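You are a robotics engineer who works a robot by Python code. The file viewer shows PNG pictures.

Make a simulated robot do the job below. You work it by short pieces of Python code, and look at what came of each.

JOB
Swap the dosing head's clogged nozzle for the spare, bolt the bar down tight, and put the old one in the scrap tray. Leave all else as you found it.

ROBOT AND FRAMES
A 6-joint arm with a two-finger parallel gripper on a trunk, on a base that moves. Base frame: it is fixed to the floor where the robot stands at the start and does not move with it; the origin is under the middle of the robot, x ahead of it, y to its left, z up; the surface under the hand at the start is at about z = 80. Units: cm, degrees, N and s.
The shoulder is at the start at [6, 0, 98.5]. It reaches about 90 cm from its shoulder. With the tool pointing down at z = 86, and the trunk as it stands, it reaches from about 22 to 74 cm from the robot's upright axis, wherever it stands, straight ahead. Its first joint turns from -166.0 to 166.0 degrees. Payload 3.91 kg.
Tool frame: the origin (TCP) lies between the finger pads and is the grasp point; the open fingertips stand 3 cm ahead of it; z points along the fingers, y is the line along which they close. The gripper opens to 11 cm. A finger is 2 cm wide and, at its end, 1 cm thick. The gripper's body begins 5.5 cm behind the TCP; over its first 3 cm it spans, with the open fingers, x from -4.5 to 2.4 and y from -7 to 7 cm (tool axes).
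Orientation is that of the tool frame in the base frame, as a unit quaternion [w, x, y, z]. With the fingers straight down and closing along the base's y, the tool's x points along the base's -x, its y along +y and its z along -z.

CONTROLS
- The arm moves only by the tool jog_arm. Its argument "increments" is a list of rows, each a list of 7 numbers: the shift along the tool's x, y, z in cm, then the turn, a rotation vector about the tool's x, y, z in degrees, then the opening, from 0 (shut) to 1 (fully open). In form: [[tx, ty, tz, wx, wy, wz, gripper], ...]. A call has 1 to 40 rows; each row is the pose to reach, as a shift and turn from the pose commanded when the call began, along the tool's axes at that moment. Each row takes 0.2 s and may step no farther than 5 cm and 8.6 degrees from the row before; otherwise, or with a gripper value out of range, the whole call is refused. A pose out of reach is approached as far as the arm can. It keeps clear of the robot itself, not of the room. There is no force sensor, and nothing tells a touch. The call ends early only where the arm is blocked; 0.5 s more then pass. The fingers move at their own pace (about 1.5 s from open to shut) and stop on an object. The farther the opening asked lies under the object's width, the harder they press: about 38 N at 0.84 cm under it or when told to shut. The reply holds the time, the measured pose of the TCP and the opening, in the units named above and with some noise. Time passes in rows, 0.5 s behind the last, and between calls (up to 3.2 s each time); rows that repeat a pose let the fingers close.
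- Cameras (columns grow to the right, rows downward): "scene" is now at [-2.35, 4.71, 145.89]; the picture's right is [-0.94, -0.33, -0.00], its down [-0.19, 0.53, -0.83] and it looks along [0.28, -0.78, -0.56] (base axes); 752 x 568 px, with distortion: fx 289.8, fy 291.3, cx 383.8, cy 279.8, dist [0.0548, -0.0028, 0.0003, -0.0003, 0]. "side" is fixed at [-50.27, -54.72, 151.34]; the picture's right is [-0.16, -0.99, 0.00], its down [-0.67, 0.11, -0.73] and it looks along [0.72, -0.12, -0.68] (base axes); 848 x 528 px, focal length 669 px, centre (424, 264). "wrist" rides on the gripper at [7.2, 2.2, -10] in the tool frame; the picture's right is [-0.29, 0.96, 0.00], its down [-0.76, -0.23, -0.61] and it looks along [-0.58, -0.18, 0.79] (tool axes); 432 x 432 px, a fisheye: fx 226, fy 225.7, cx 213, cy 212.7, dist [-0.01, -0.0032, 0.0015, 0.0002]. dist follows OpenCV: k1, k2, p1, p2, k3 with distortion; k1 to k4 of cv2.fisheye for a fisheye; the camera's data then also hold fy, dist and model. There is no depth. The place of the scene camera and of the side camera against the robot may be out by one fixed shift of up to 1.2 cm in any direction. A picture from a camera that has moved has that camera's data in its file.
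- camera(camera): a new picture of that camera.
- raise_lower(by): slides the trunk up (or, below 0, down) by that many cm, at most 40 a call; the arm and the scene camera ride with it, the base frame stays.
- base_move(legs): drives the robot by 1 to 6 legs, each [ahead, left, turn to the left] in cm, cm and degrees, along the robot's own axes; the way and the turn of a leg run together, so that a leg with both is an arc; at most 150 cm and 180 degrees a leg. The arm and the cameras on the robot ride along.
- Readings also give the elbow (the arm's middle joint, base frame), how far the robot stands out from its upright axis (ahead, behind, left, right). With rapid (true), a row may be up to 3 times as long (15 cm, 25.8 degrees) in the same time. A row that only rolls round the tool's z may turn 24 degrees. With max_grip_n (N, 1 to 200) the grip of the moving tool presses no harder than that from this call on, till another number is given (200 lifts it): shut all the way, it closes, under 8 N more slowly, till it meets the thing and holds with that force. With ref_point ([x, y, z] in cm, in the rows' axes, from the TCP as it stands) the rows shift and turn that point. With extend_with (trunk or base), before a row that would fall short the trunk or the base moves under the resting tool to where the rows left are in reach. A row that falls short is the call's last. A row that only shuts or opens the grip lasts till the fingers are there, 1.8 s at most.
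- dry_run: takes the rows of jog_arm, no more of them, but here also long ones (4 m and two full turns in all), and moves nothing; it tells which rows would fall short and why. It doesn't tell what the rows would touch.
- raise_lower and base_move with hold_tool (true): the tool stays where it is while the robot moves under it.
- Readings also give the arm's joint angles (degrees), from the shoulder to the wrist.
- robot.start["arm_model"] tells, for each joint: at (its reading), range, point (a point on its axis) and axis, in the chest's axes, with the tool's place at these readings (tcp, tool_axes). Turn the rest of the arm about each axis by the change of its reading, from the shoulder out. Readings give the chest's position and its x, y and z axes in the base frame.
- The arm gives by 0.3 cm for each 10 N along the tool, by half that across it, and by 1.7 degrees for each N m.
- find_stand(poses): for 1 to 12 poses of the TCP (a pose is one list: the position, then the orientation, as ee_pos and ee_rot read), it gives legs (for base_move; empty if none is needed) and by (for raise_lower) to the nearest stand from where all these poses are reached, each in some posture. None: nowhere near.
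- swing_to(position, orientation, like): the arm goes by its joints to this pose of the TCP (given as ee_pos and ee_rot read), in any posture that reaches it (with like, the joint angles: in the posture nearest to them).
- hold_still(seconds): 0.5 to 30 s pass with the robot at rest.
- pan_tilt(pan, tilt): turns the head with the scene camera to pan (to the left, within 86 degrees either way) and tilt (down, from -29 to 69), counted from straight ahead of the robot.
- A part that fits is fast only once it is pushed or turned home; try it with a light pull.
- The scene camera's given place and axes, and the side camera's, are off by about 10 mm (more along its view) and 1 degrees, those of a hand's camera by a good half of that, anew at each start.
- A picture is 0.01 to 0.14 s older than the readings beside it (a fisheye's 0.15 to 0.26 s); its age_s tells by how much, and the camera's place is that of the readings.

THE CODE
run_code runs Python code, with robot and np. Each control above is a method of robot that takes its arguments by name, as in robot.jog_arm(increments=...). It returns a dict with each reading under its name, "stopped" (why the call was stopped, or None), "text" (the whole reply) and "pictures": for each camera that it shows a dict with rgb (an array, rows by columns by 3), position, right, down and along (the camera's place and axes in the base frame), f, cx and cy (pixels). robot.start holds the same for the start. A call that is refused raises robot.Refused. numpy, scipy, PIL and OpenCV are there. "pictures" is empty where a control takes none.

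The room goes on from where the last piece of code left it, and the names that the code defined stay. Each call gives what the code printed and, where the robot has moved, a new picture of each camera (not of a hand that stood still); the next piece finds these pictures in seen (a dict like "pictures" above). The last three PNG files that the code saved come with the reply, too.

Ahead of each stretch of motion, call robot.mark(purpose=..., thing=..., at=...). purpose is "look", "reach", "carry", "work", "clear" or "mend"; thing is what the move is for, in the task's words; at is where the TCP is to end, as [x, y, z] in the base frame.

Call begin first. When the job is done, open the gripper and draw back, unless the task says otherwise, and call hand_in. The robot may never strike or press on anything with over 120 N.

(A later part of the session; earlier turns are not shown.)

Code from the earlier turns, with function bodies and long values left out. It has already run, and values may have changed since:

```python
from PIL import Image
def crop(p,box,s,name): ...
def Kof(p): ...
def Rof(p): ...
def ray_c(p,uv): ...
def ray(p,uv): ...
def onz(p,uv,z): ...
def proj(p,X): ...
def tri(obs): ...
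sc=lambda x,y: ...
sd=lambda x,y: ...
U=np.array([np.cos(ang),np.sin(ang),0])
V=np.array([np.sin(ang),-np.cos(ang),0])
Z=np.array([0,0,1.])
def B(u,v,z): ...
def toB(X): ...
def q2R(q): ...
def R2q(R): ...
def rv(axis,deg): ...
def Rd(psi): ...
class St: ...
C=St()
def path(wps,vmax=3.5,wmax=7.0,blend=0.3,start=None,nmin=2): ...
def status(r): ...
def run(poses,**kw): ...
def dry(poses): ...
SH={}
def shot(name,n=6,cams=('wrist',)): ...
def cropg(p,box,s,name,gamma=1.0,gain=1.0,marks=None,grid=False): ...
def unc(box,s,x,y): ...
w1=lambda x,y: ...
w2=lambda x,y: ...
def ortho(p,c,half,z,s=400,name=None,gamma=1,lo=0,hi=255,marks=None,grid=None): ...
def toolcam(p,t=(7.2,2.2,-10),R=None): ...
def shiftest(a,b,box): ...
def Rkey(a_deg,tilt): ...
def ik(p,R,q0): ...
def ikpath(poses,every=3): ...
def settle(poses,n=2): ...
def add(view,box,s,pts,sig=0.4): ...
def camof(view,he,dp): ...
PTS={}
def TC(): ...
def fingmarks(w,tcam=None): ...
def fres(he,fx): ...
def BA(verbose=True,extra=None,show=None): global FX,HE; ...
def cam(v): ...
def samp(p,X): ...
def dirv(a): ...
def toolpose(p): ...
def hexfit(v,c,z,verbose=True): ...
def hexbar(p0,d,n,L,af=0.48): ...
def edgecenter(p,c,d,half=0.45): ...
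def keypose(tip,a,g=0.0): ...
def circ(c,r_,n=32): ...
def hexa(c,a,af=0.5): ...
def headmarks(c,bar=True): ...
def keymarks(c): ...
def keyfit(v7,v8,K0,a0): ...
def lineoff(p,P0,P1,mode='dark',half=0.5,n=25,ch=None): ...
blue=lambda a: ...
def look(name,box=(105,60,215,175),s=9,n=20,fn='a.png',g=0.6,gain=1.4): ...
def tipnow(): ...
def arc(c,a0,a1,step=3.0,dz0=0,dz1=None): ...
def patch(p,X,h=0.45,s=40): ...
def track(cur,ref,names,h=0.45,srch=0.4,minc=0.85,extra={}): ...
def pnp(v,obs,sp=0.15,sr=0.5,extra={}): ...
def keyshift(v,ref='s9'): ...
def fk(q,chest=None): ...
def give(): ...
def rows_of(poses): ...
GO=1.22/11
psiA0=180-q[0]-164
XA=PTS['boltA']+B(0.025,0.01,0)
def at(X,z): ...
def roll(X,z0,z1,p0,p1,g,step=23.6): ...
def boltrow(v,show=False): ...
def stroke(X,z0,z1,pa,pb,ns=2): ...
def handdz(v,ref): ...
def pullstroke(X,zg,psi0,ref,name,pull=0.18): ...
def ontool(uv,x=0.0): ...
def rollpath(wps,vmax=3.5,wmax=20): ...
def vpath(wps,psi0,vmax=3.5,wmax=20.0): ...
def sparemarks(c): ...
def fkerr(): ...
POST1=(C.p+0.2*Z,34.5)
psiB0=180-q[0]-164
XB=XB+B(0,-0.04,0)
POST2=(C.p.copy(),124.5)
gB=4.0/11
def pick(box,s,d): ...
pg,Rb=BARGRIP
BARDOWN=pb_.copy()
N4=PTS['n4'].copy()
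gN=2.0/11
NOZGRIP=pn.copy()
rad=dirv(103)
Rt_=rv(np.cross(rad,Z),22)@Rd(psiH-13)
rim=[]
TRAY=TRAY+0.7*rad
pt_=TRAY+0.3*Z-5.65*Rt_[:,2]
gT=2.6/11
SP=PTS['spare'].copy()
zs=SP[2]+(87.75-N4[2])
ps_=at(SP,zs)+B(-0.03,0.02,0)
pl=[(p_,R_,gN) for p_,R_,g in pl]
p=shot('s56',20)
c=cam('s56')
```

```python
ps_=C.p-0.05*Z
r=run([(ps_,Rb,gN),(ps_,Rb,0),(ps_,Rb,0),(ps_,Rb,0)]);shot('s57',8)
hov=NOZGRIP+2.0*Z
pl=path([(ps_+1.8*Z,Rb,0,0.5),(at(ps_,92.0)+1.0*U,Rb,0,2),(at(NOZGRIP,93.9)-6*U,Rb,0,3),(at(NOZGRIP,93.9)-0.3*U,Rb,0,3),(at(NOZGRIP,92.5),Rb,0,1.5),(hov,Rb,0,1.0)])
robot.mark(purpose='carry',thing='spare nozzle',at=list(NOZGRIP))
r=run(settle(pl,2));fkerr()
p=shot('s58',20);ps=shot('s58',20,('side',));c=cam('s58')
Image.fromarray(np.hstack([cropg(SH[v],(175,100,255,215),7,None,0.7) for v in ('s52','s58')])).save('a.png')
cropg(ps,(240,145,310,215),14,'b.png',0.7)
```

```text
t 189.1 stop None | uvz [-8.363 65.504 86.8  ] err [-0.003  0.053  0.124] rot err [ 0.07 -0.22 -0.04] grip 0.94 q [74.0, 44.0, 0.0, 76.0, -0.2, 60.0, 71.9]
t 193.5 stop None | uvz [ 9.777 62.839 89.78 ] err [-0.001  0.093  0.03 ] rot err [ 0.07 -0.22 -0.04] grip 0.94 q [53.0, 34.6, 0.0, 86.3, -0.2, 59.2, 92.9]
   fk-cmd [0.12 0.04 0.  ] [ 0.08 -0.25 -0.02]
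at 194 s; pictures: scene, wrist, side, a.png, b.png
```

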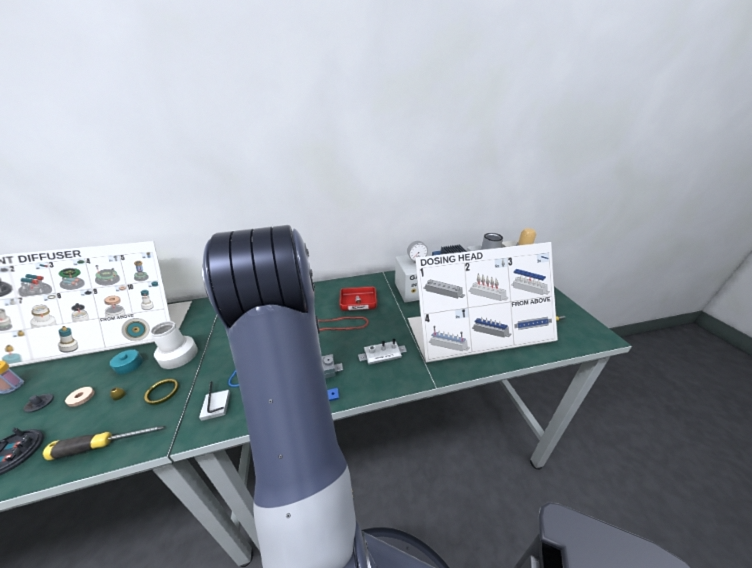

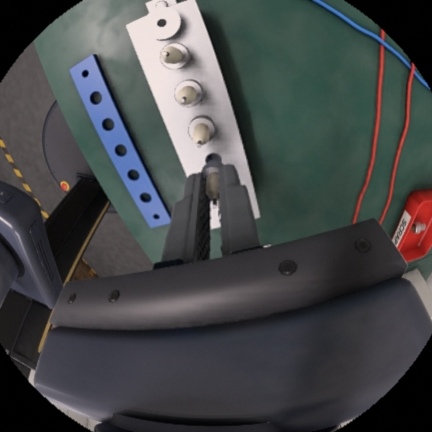

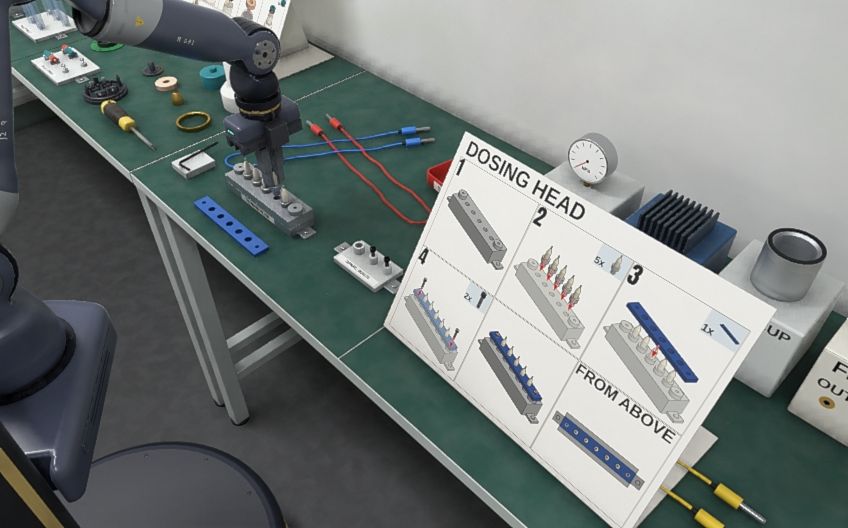

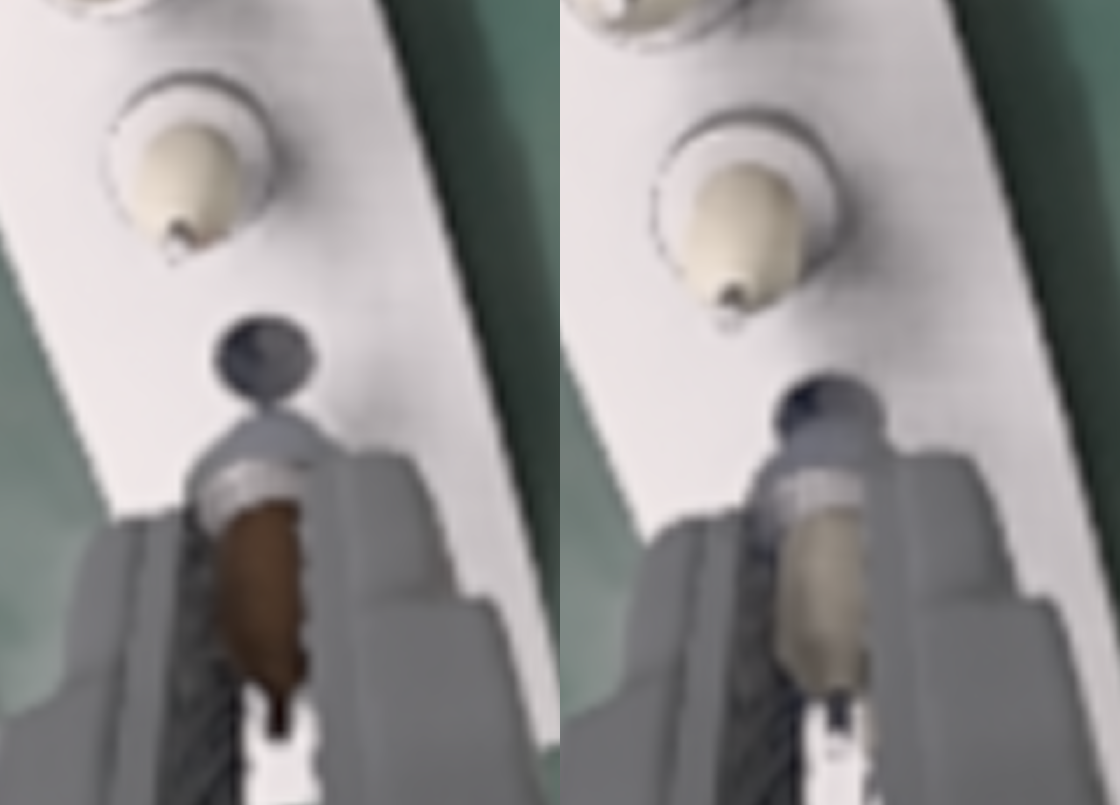

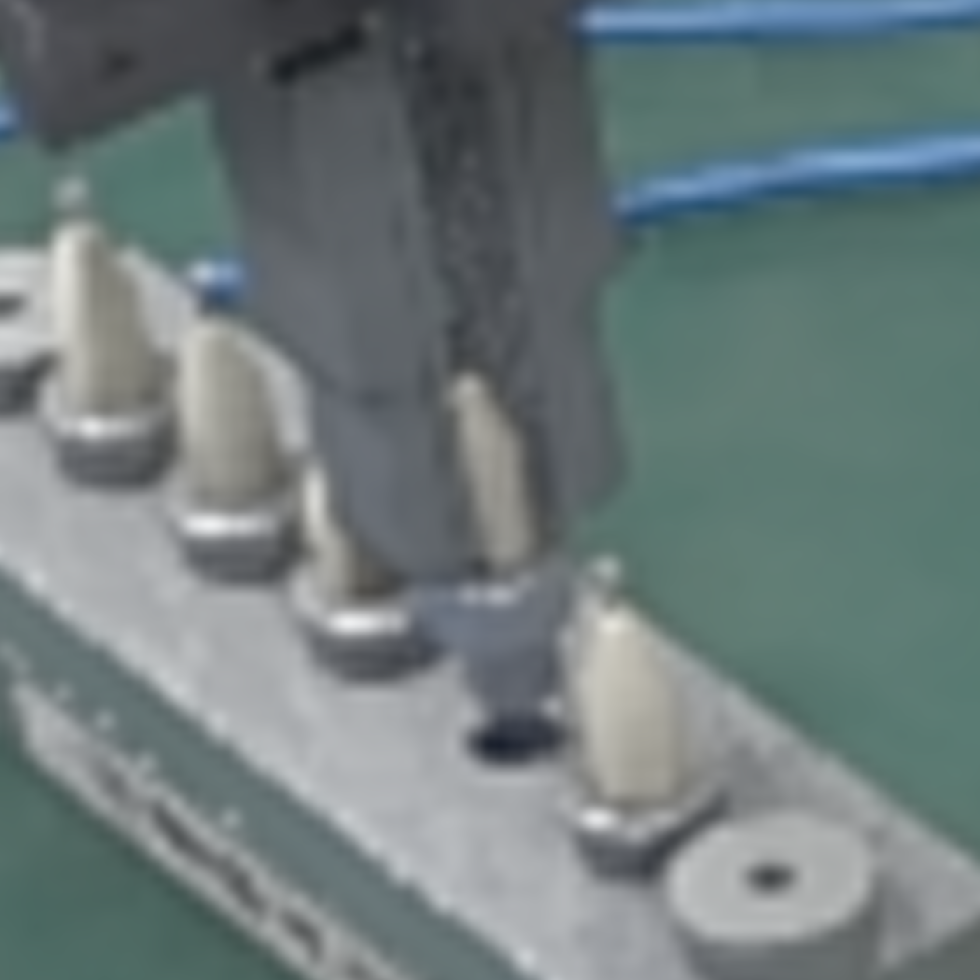

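```python
pn=NOZGRIP+B(0.02,0,0)
r=run(settle(path([(pn+1.4*Z,Rb,0,0.4),(pn+0.75*Z,Rb,0,0.2)]),1));fkerr()
pf,Rf=fk(r['joint angles'])
if pf[2]-C.p[2]-0.16<0.15:
    r=run(settle(path([(pn-0.12*Z,Rb,0,0.25)]),2));fkerr()
p=shot('s59',20);ps=shot('s59',20,('side',))
Image.fromarray(np.hstack([cropg(SH[v],(175,100,255,215),7,None,0.7) for v in ('s50','s59')])).save('a.png')
cropg(ps,(240,145,310,215),14,'b.png',0.7)
```

```text
t 195.0 stop None | uvz [ 9.765 62.892 88.62 ] err [-0.033  0.146  0.12 ] rot err [ 0.03 -0.11 -0.04] grip 0.94 q [53.1, 35.7, 0.0, 87.0, 0.1, 57.4, 92.7]
   fk-cmd [0.11 0.01 0.05] [ 0.09  0.   -0.07]
t 196.5 stop None | uvz [ 9.849 62.84  87.69 ] err [0.051 0.094 0.06 ] rot err [ 0.03 -0.11 -0.04] grip 0.94 q [53.1, 36.5, 0.0, 87.4, 0.0, 56.2, 92.7]
   fk-cmd [0.07 0.   0.1 ] [ 0.09 -0.08 -0.02]
at 197 s; pictures: scene, wrist, side, a.png, b.png
```

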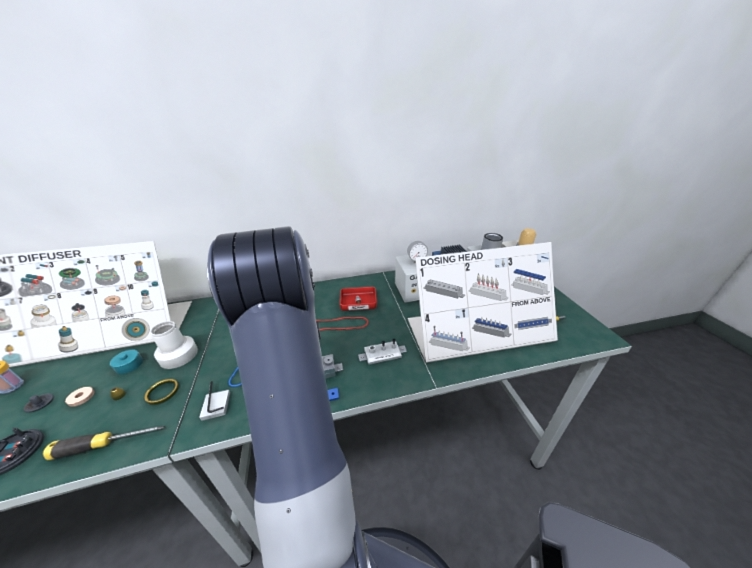

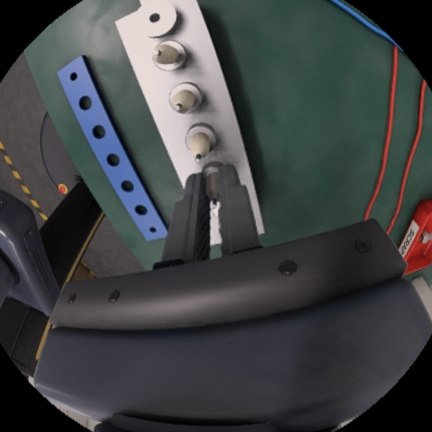

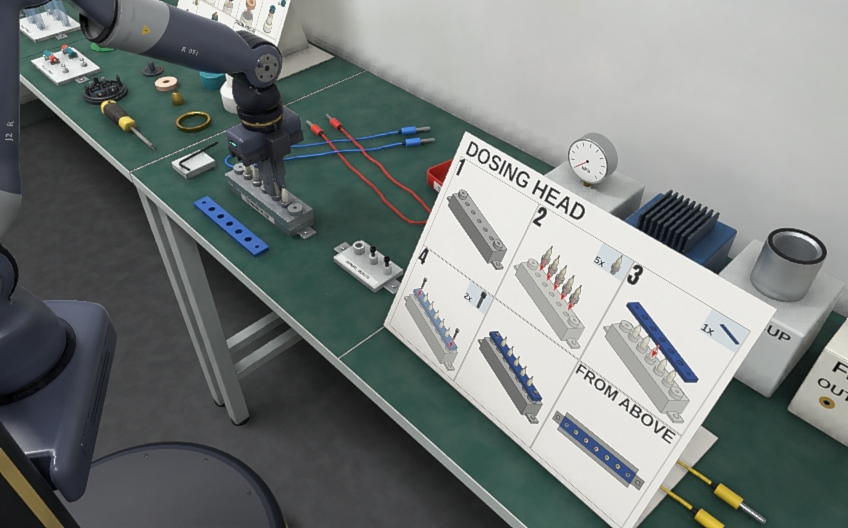

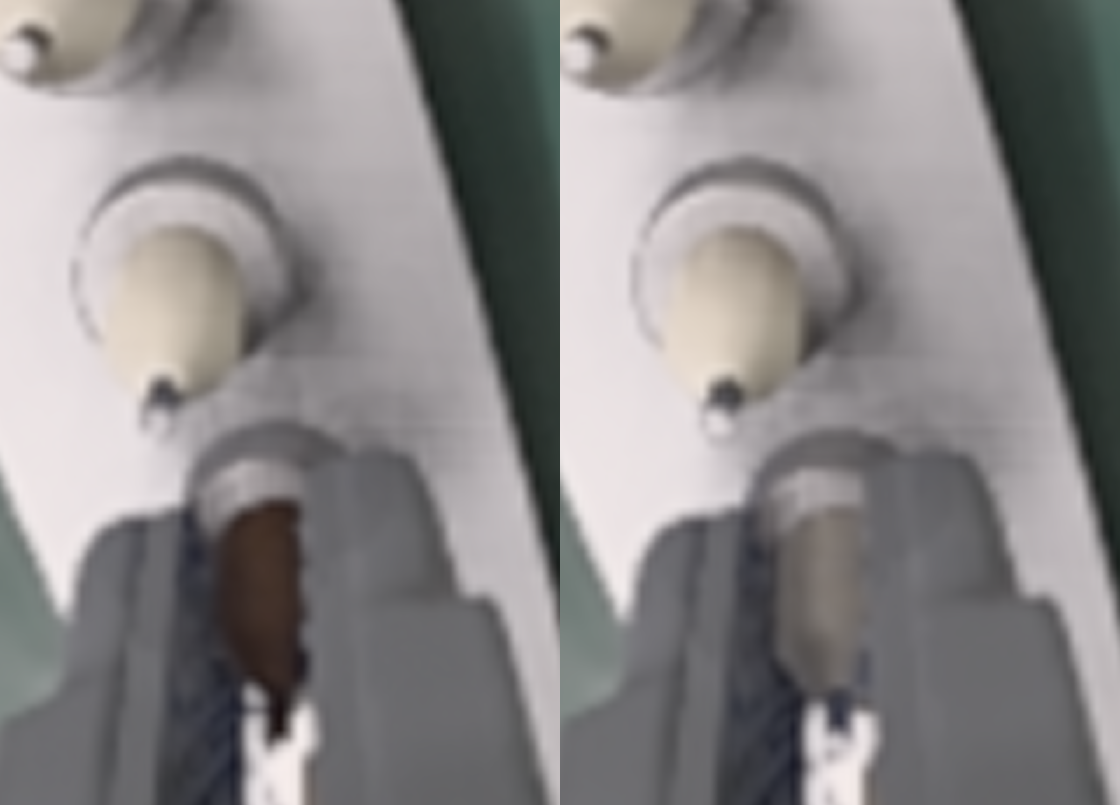

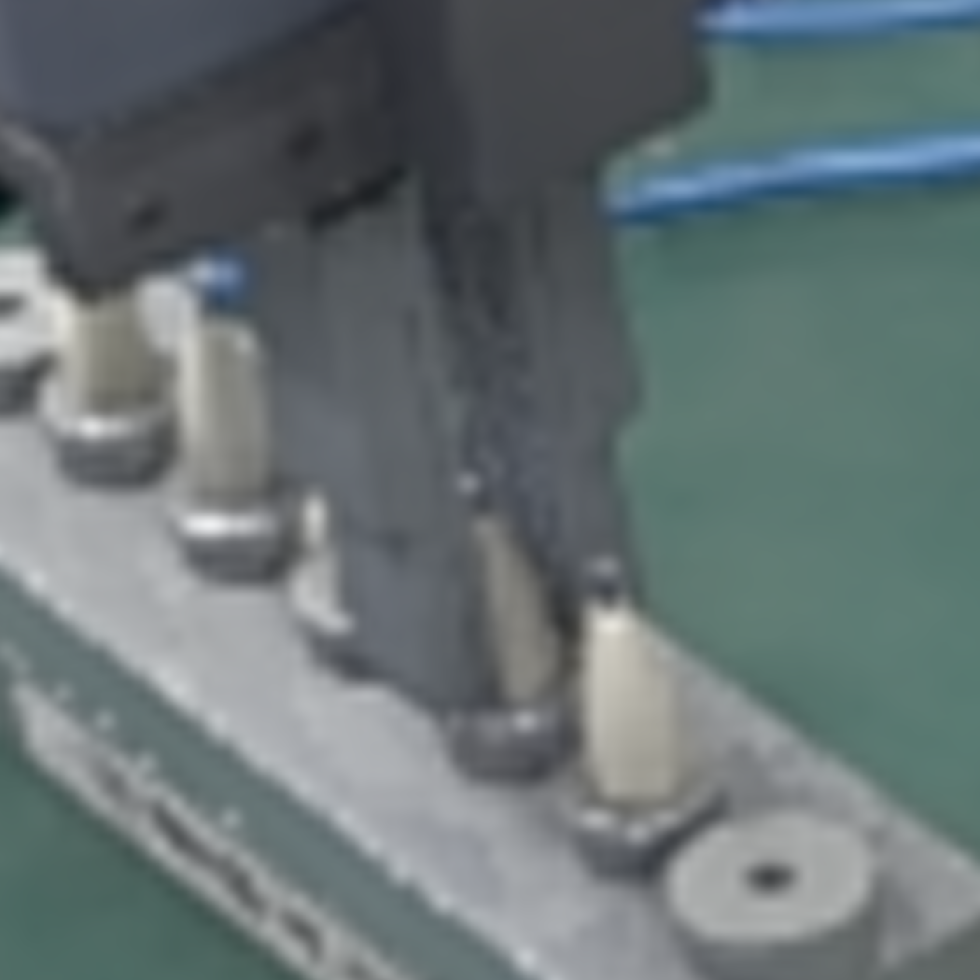

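```python
robot.mark(purpose='work',thing='spare nozzle',at=list(pn-0.2*Z))
r=run(settle(path([(pn-0.50*Z,Rb,0,0.15)]),2));fkerr()
p=shot('s60',20)
Image.fromarray(np.hstack([cropg(SH[v],(175,100,255,215),7,None,0.7) for v in ('s50','s60')])).save('a.png')
```

```text
t 197.8 stop None | uvz [ 9.849 62.84  87.69 ] err [0.051 0.094 0.44 ] rot err [ 0.03 -0.11 -0.04] grip 0.94 q [53.0, 36.6, 0.0, 87.3, 0.0, 56.2, 92.7]
   fk-cmd [0.16 0.06 0.45] [ 0.09 -0.08  0.08]
at 198 s; pictures: scene, wrist, side, a.png
```

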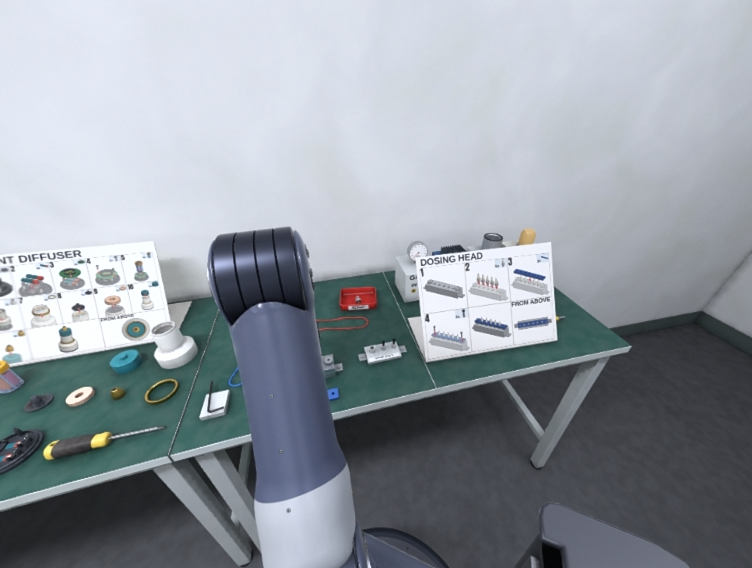

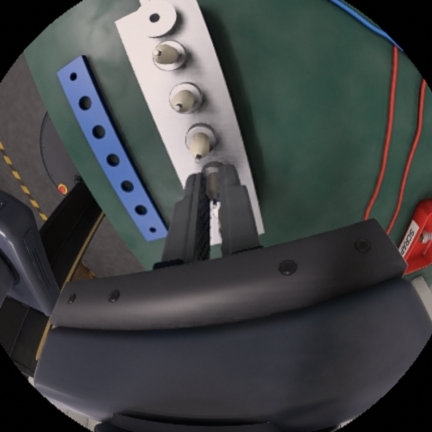

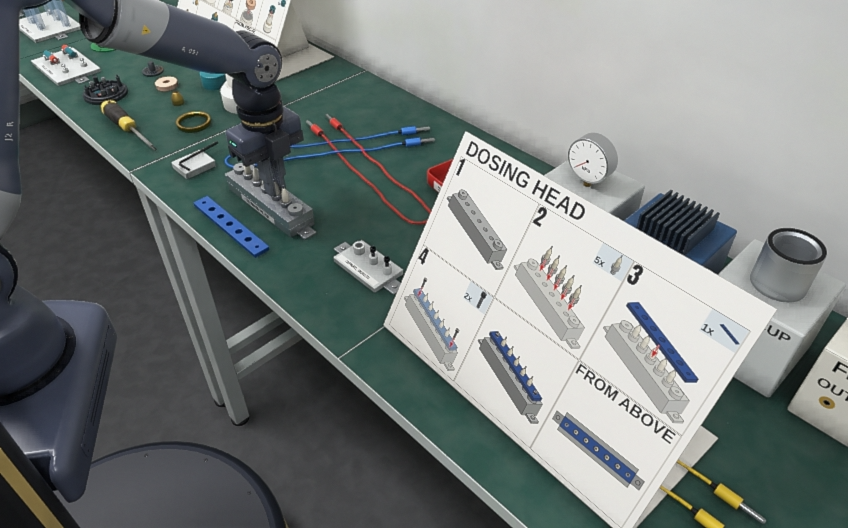

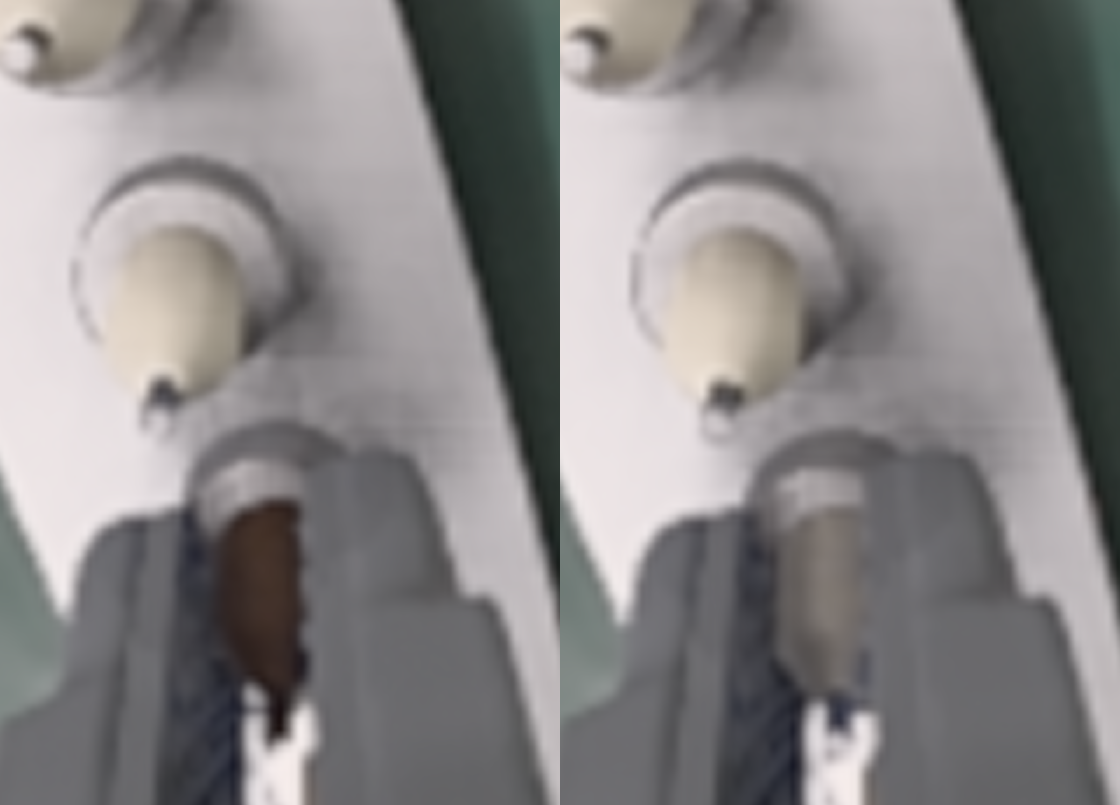

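```python
robot.mark(purpose='clear',thing='spare nozzle',at=list(pn+3.5*Z))
r=run([(pn-0.25*Z,Rb,0),(pn-0.05*Z,Rb,0),(pn-0.05*Z,Rb,gN),(pn-0.05*Z,Rb,gN)])
pl=path([(pn+3.4*Z,Rb,gN,1.5),(at(BARDOWN,91.0)+4*V-1.0*U,Rb,gN,2.5),(at(BARDOWN,88.5),Rb,gN,2.5),(at(BARDOWN,85.0),Rb,gN,2.0)])
pl=[(p_,R_,gN if i<3 else gB) for i,(p_,R_,g) in enumerate(pl)]
robot.mark(purpose='reach',thing='bar',at=list(BARDOWN))
r=run(settle(pl,2));fkerr()
p=shot('s61',20);ps=shot('s61',20,('side',));c=cam('s61')
cropg(c,(280,0,432,250),4.5,'a.png',0.7,marks=headmarks(c))
cs=dict(cam('s2_side'));cs['f32']=ps['f32']
Image.fromarray(np.hstack([cropg(SH[v],(250,160,310,220),10,None,0.7) for v in ('s47_side','s61_side')])).save('b.png')
Image.fromarray(np.hstack([cropg(SH[v],(110,20,280,260),3.5,None,0.7) for v in ('s48','s61')])).save('c.png')
```

```text
t 198.9 stop None | uvz [ 9.628 62.774 87.74 ] err [-0.17   0.028  0.04 ] rot err [ 0.14 -0.08 -0.04] grip 2.04 q [53.1, 36.6, 0.0, 87.3, 0.0, 56.3, 92.6]
t 201.2 stop None | uvz [12.504 54.74  85.07 ] err [-0.095  0.177  0.07 ] rot err [ 0.03 -0.11 -0.04] grip 4.06 q [48.3, 30.4, 0.0, 104.5, 0.0, 45.2, 97.4]
   fk-cmd [ 0.06 -0.01 -0.02] [ 0.09 -0.09  0.08]
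at 201 s; pictures: scene, wrist, side, a.png, b.png, c.png
```

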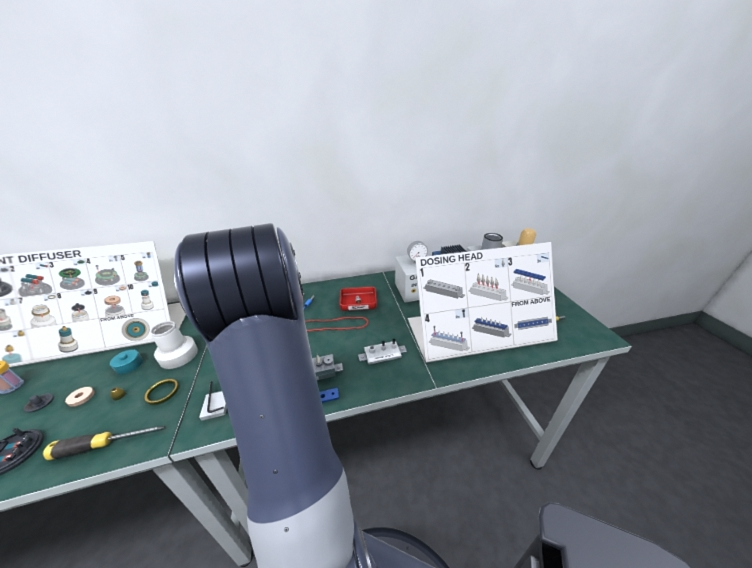

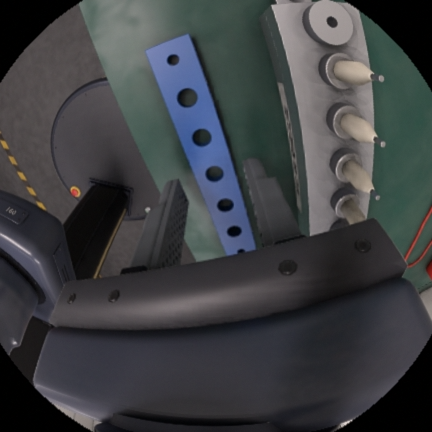

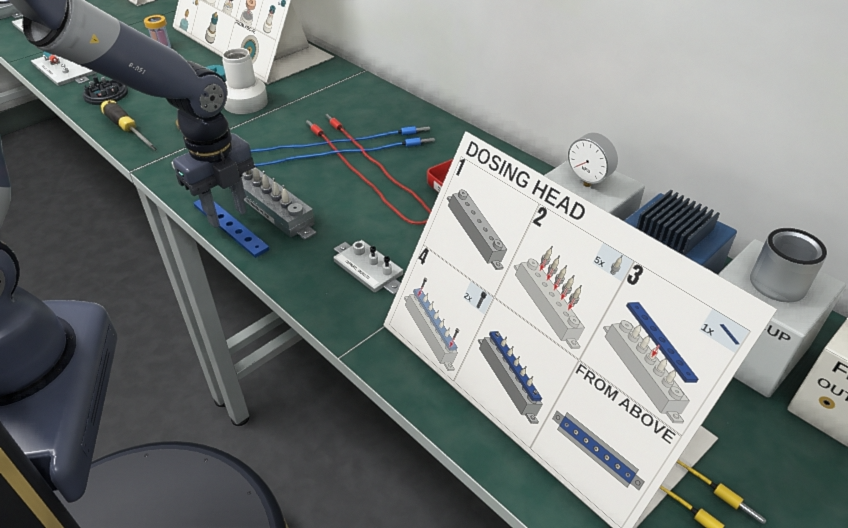

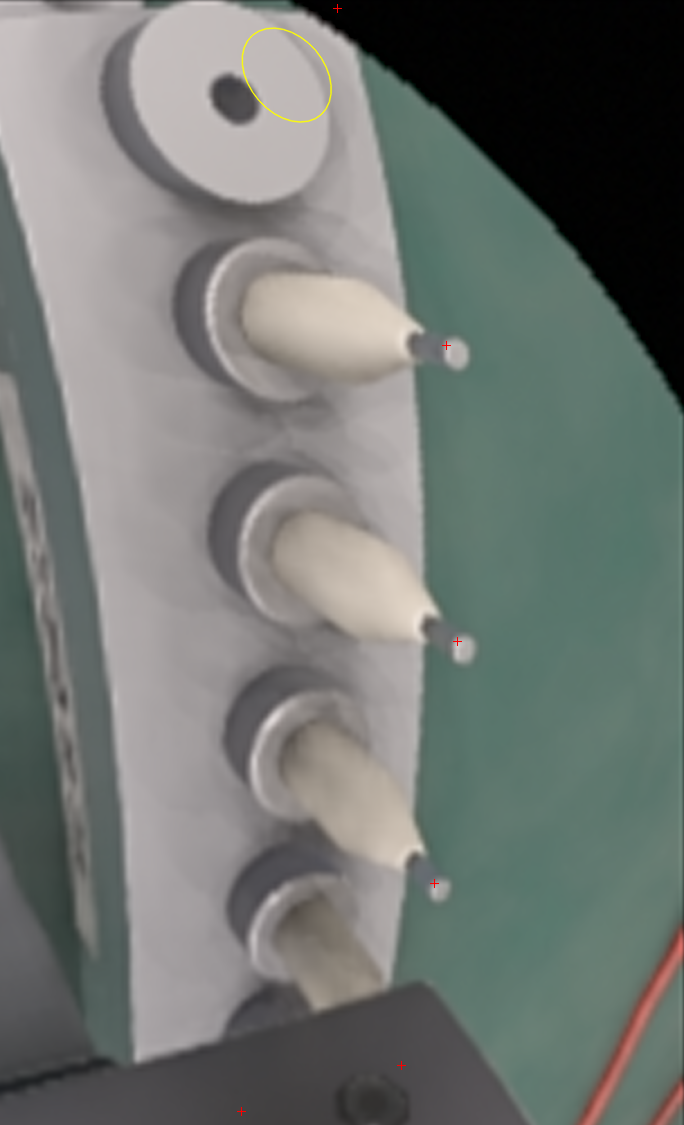

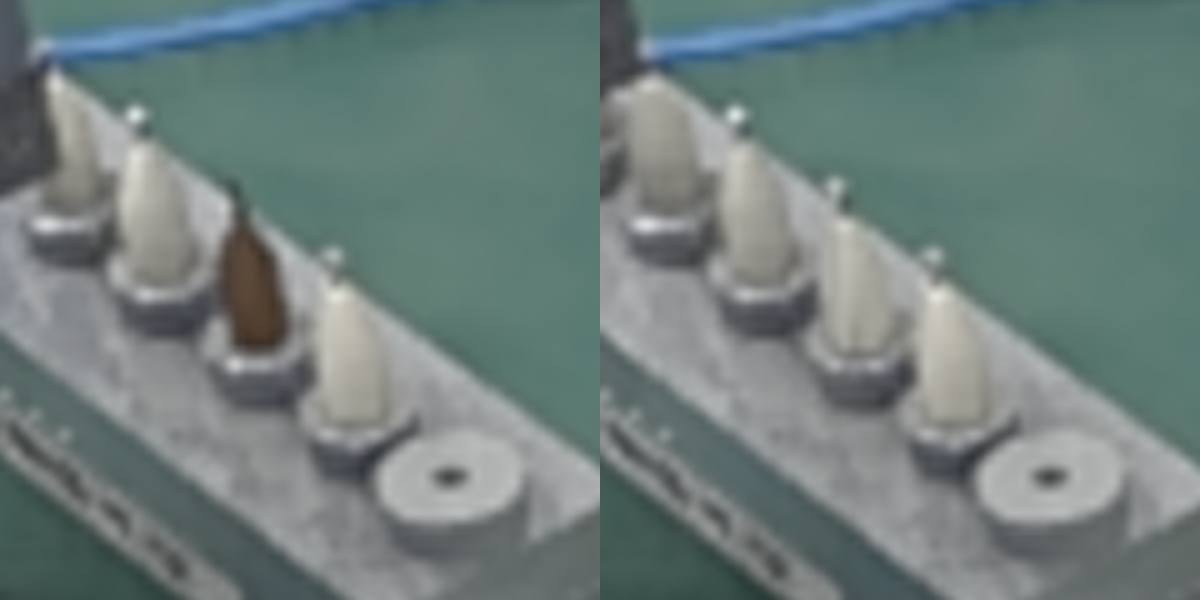

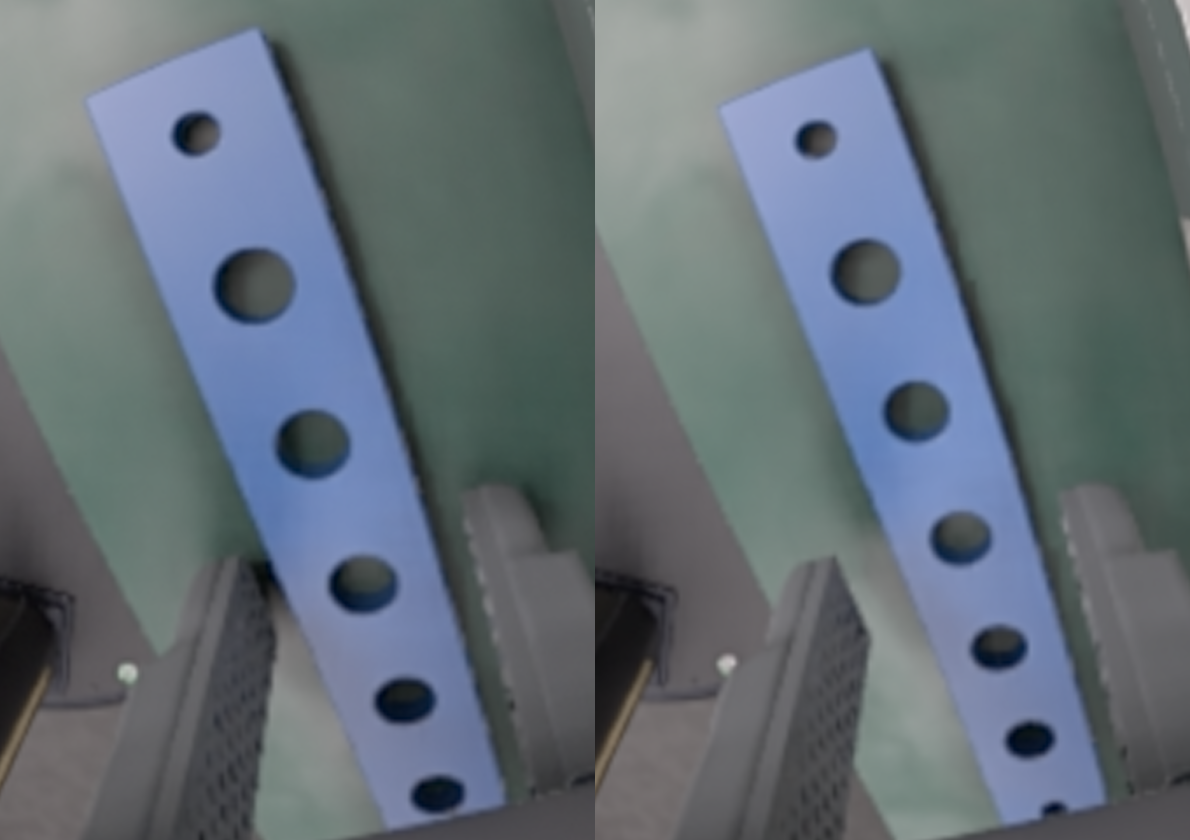

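```python
r=run(settle(path([(BARDOWN+0.03*Z,Rb,gB,0.9)]),1)+[(BARDOWN+0.03*Z,Rb,0)]*2);fkerr();shot('s62',8)
hov=pg+3.3*Z
pl=path([(at(BARDOWN,85),Rb,0,1.2),(at(BARDOWN,90.5)+0.3*V,Rb,0,2.5),(at(pg,91.9)-5*V,Rb,0,2.5),(at(pg,91.8)-0.3*V,Rb,0,2.5),(hov,Rb,0,0.8)])
robot.mark(purpose='carry',thing='bar',at=list(pg))
r=run(settle(pl,2));fkerr()
p=shot('s63',20);ps=shot('s63',20,('side',));c=cam('s63')
Image.fromarray(np.hstack([cropg(SH[v],(110,20,280,260),3.5,None,0.7) for v in ('s46','s63')])).save('a.png')
cropg(ps,(210,125,325,235),9,'b.png',0.7)
```

```text
t 203.3 stop None | uvz [12.522 54.679 83.26 ] err [-0.078  0.116  0.11 ] rot err [0.22 0.07 0.07] grip 2.77 q [48.3, 32.9, 0.0, 105.0, 0.0, 42.3, 97.4]
   fk-cmd [ 0.06 -0.    0.01] [ 0.18 -0.1   0.08]
t 205.9 stop None | uvz [12.486 62.906 90.78 ] err [-0.114  0.142  0.006] rot err [ 0.22  0.07 -0.04] grip 2.77 q [49.6, 33.9, 0.0, 85.3, 0.0, 60.9, 96.2]
   fk-cmd [0.07 0.01 0.01] [ 0.09 -0.09 -0.02]
at 206 s; pictures: scene, wrist, side, a.png, b.png
```

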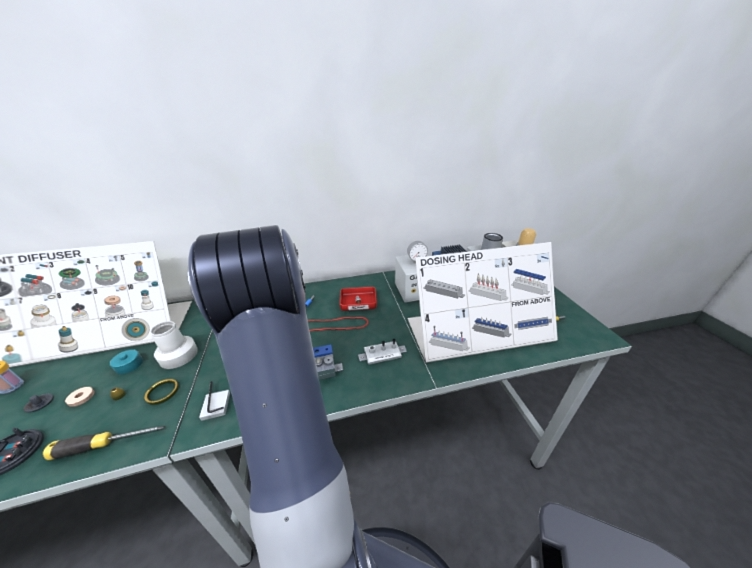

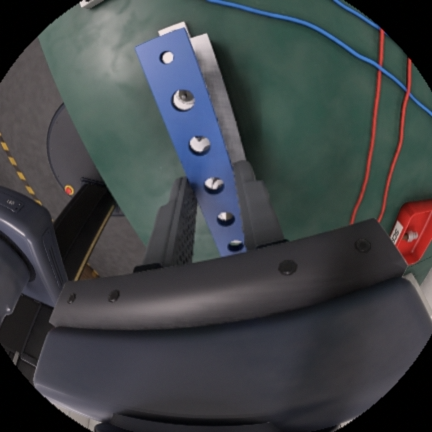

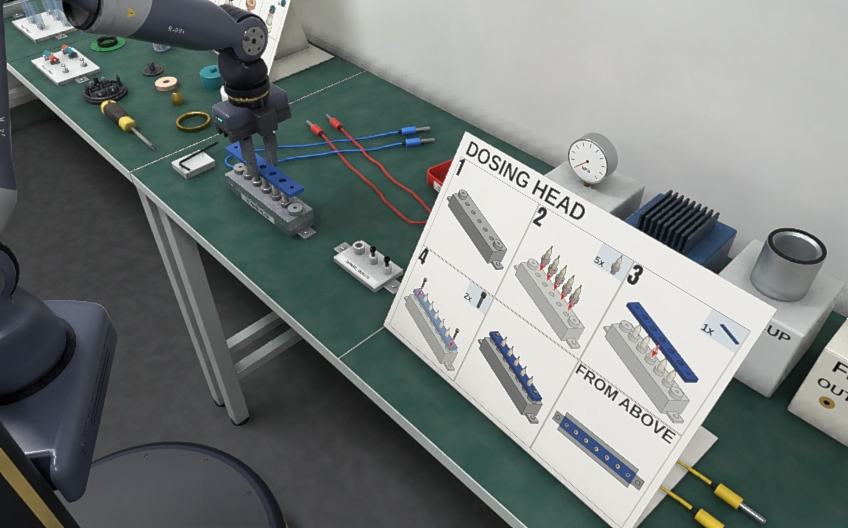

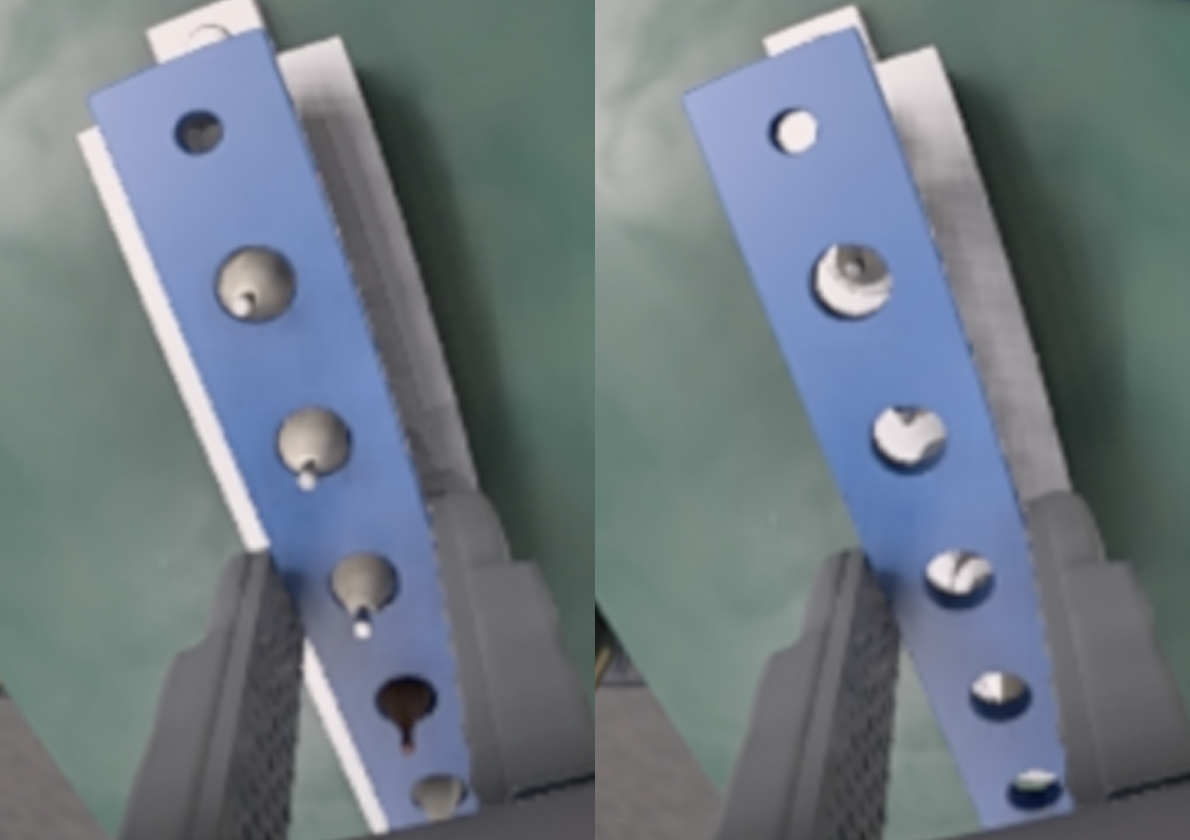

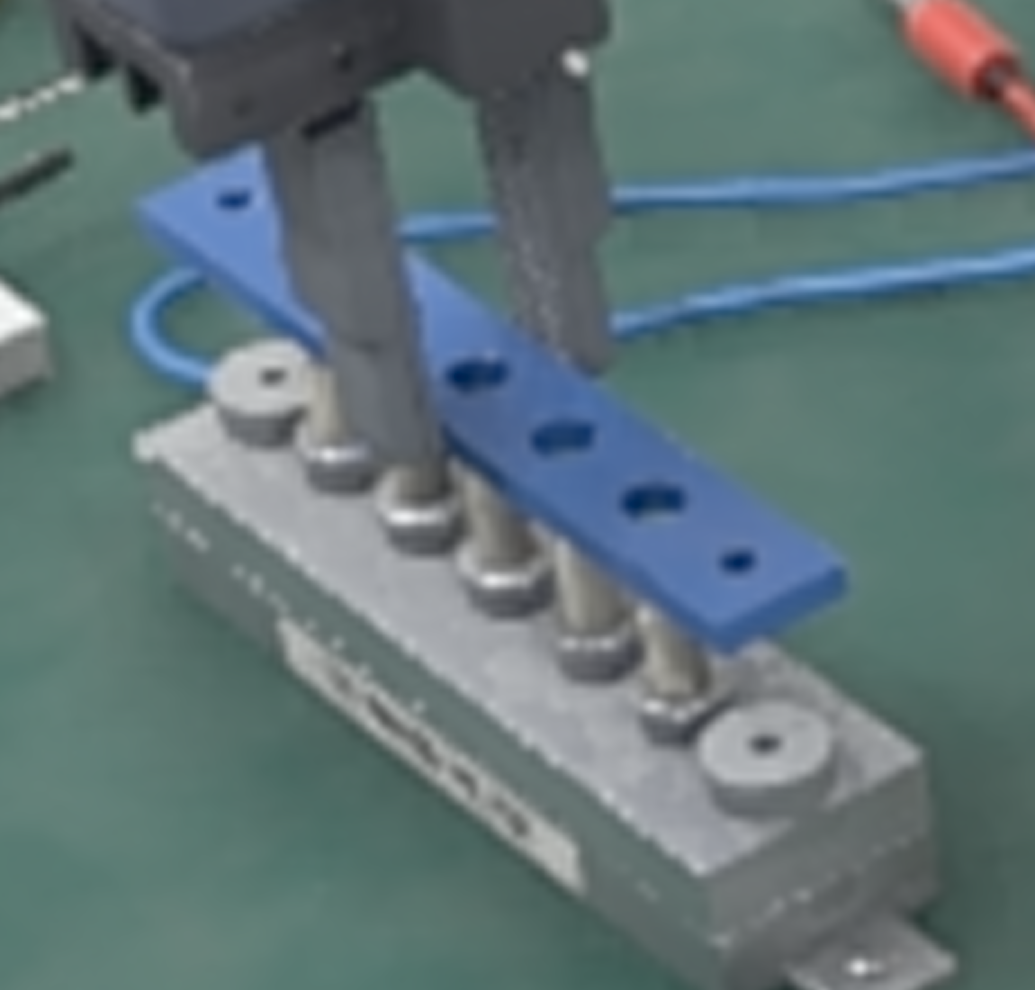

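```python
pg2=pg+B(0.03,0,0)
r=run(settle(path([(pg2+1.0*Z,Rb,0,0.45)]),2));fkerr()
p=shot('s64',20)
Image.fromarray(np.hstack([cropg(SH[v],(120,15,240,200),5,None,0.7) for v in ('s46','s64')])).save('a.png')
```

```text
t 207.8 stop None | uvz [12.532 62.998 88.59 ] err [-0.098  0.235  0.116] rot err [ 0.25 -0.04  0.07] grip 2.77 q [49.5, 36.1, 0.0, 86.4, 0.0, 57.6, 96.3]
   fk-cmd [0.12 0.07 0.03] [ 0.09 -0.09 -0.02]
at 208 s; pictures: scene, wrist, side, a.png
```

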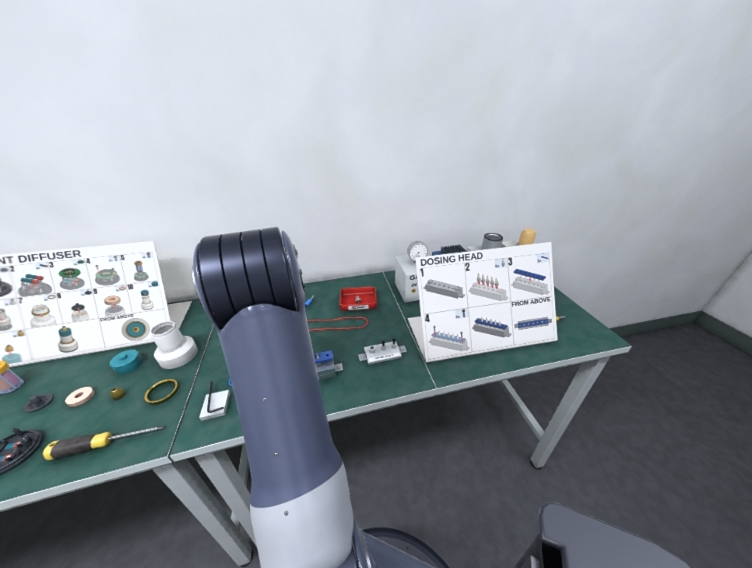

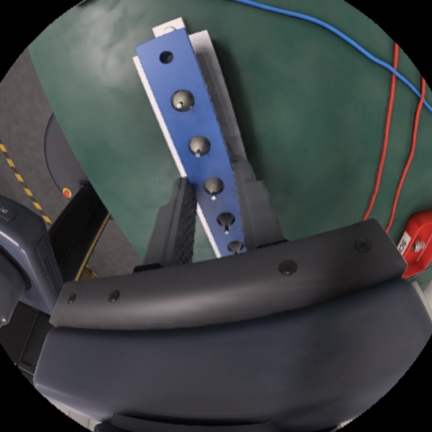

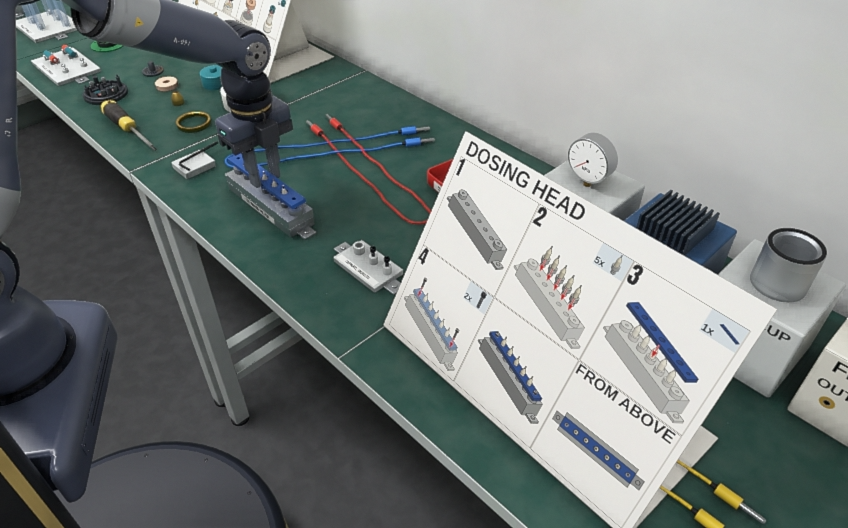

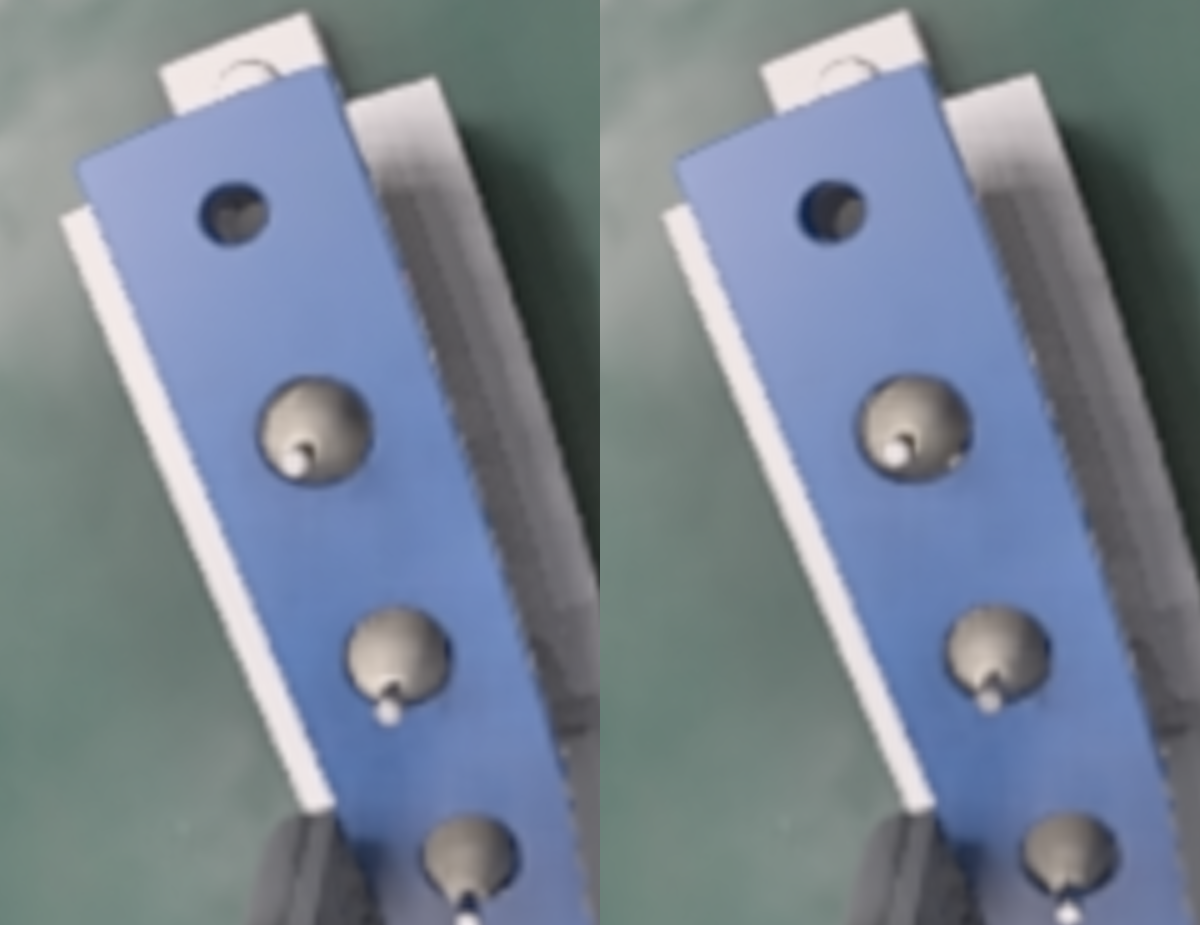

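```python
import inspect
print(C.p,C.g,toB(C.p),pg,pg2,toB(pg2))
print(POST1,POST2,XA,XB,toB(XA),toB(XB),psiA0,psiB0,GO,gB)
print(list(SH.keys()))
```

```text
[ 45.958 -44.571  88.474] 0.0 [12.63  62.763 88.474] [ 45.933 -44.588  87.474] [ 45.958 -44.571  87.474] [12.63  62.763 87.474]
(array([ 24.665, -62.392,  86.378]), 34.5) (array([ 27.33 , -60.65 ,  86.298]), 124.5) [ 52.714 -39.916  85.551] [ 39.191 -49.11   85.544] [20.835 62.754 85.551] [ 4.482 62.671 85.544] -23.766661541696493 -43.930591108292845 0.1109090909090909 0.36363636363636365
['s0', 's0_side', 's0_scene', 's1', 's1_side', 's1_scene', 's2', 's2_side', 's2_scene', 's3', 's3_side', 's3_scene', 's4', 's4_side', 's4_scene', 'tmp', 's4b', 's5', 's5_side', 's6', 's7', 's8', 's9', 's9_side', 's10', 's11', 's12', 's13', 's14', 's15', 's16', 's17', 's18', 's18_side', 's19', 's20', 's21', 's22', 's23', 's24', 't', 's25', 's26', 's27', 's28', 's29', 's30', 's30_side', 's31', 's32', 's33', 's34', 's34_side', 's35', 's35_side', 's36', 's37', 's38', 's39_0', 's39_1', 's39_2', 's40', 's41', 's42', 's42_side', 's43', 's44', 's44_side', 's45', 's46', 's46_side', 's47', 's47_side', 's48', 's49', 's50', 's51', 's52', 's52_side', 's53', 's54', 's55', 's56', 's57', 's58', 's58_side', 's59', 's59_side', 's60', 's61', 's61_side', 's62', 's63', 's63_side', 's64']
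at 208 s; pictures: none, as the robot has not moved
```

```python
robot.mark(purpose="carry",thing="bar",at=pg2.round(2).tolist())
ps=[(pg2+d*Z,Rb,0.0) for d in (0.75,0.5,0.3,0.15,0.05)]
run(settle(ps,2));fkerr()
shot('s65',10);shot('s65',4,('side',))
a=cropg(SH['s65'],(60,20,360,320),3,None,0.7,1.2);b=cropg(SH['s45'],(60,20,360,320),3,None,0.7,1.2)
Image.fromarray(np.hstack([a,b])).save('a.png')
print(SH['s45']['cp'],SH['s65']['cp'],SH['s45']['grip'],SH['s65']['grip'])
```

```text
t 209.3 stop None | uvz [12.61  62.724 87.52 ] err [-0.019 -0.039 -0.004] rot err [ 0.25 -0.04  0.07] grip 2.77 q [49.5, 37.0, 0.0, 87.0, 0.0, 56.1, 96.2]
   fk-cmd [ 0.11  0.01 -0.01] [ 0.09 -0.09  0.08]
[ 45.933 -44.588  87.474] [ 45.958 -44.571  87.524] 2.79 2.77
at 209 s; pictures: scene, wrist, side, a.png
```

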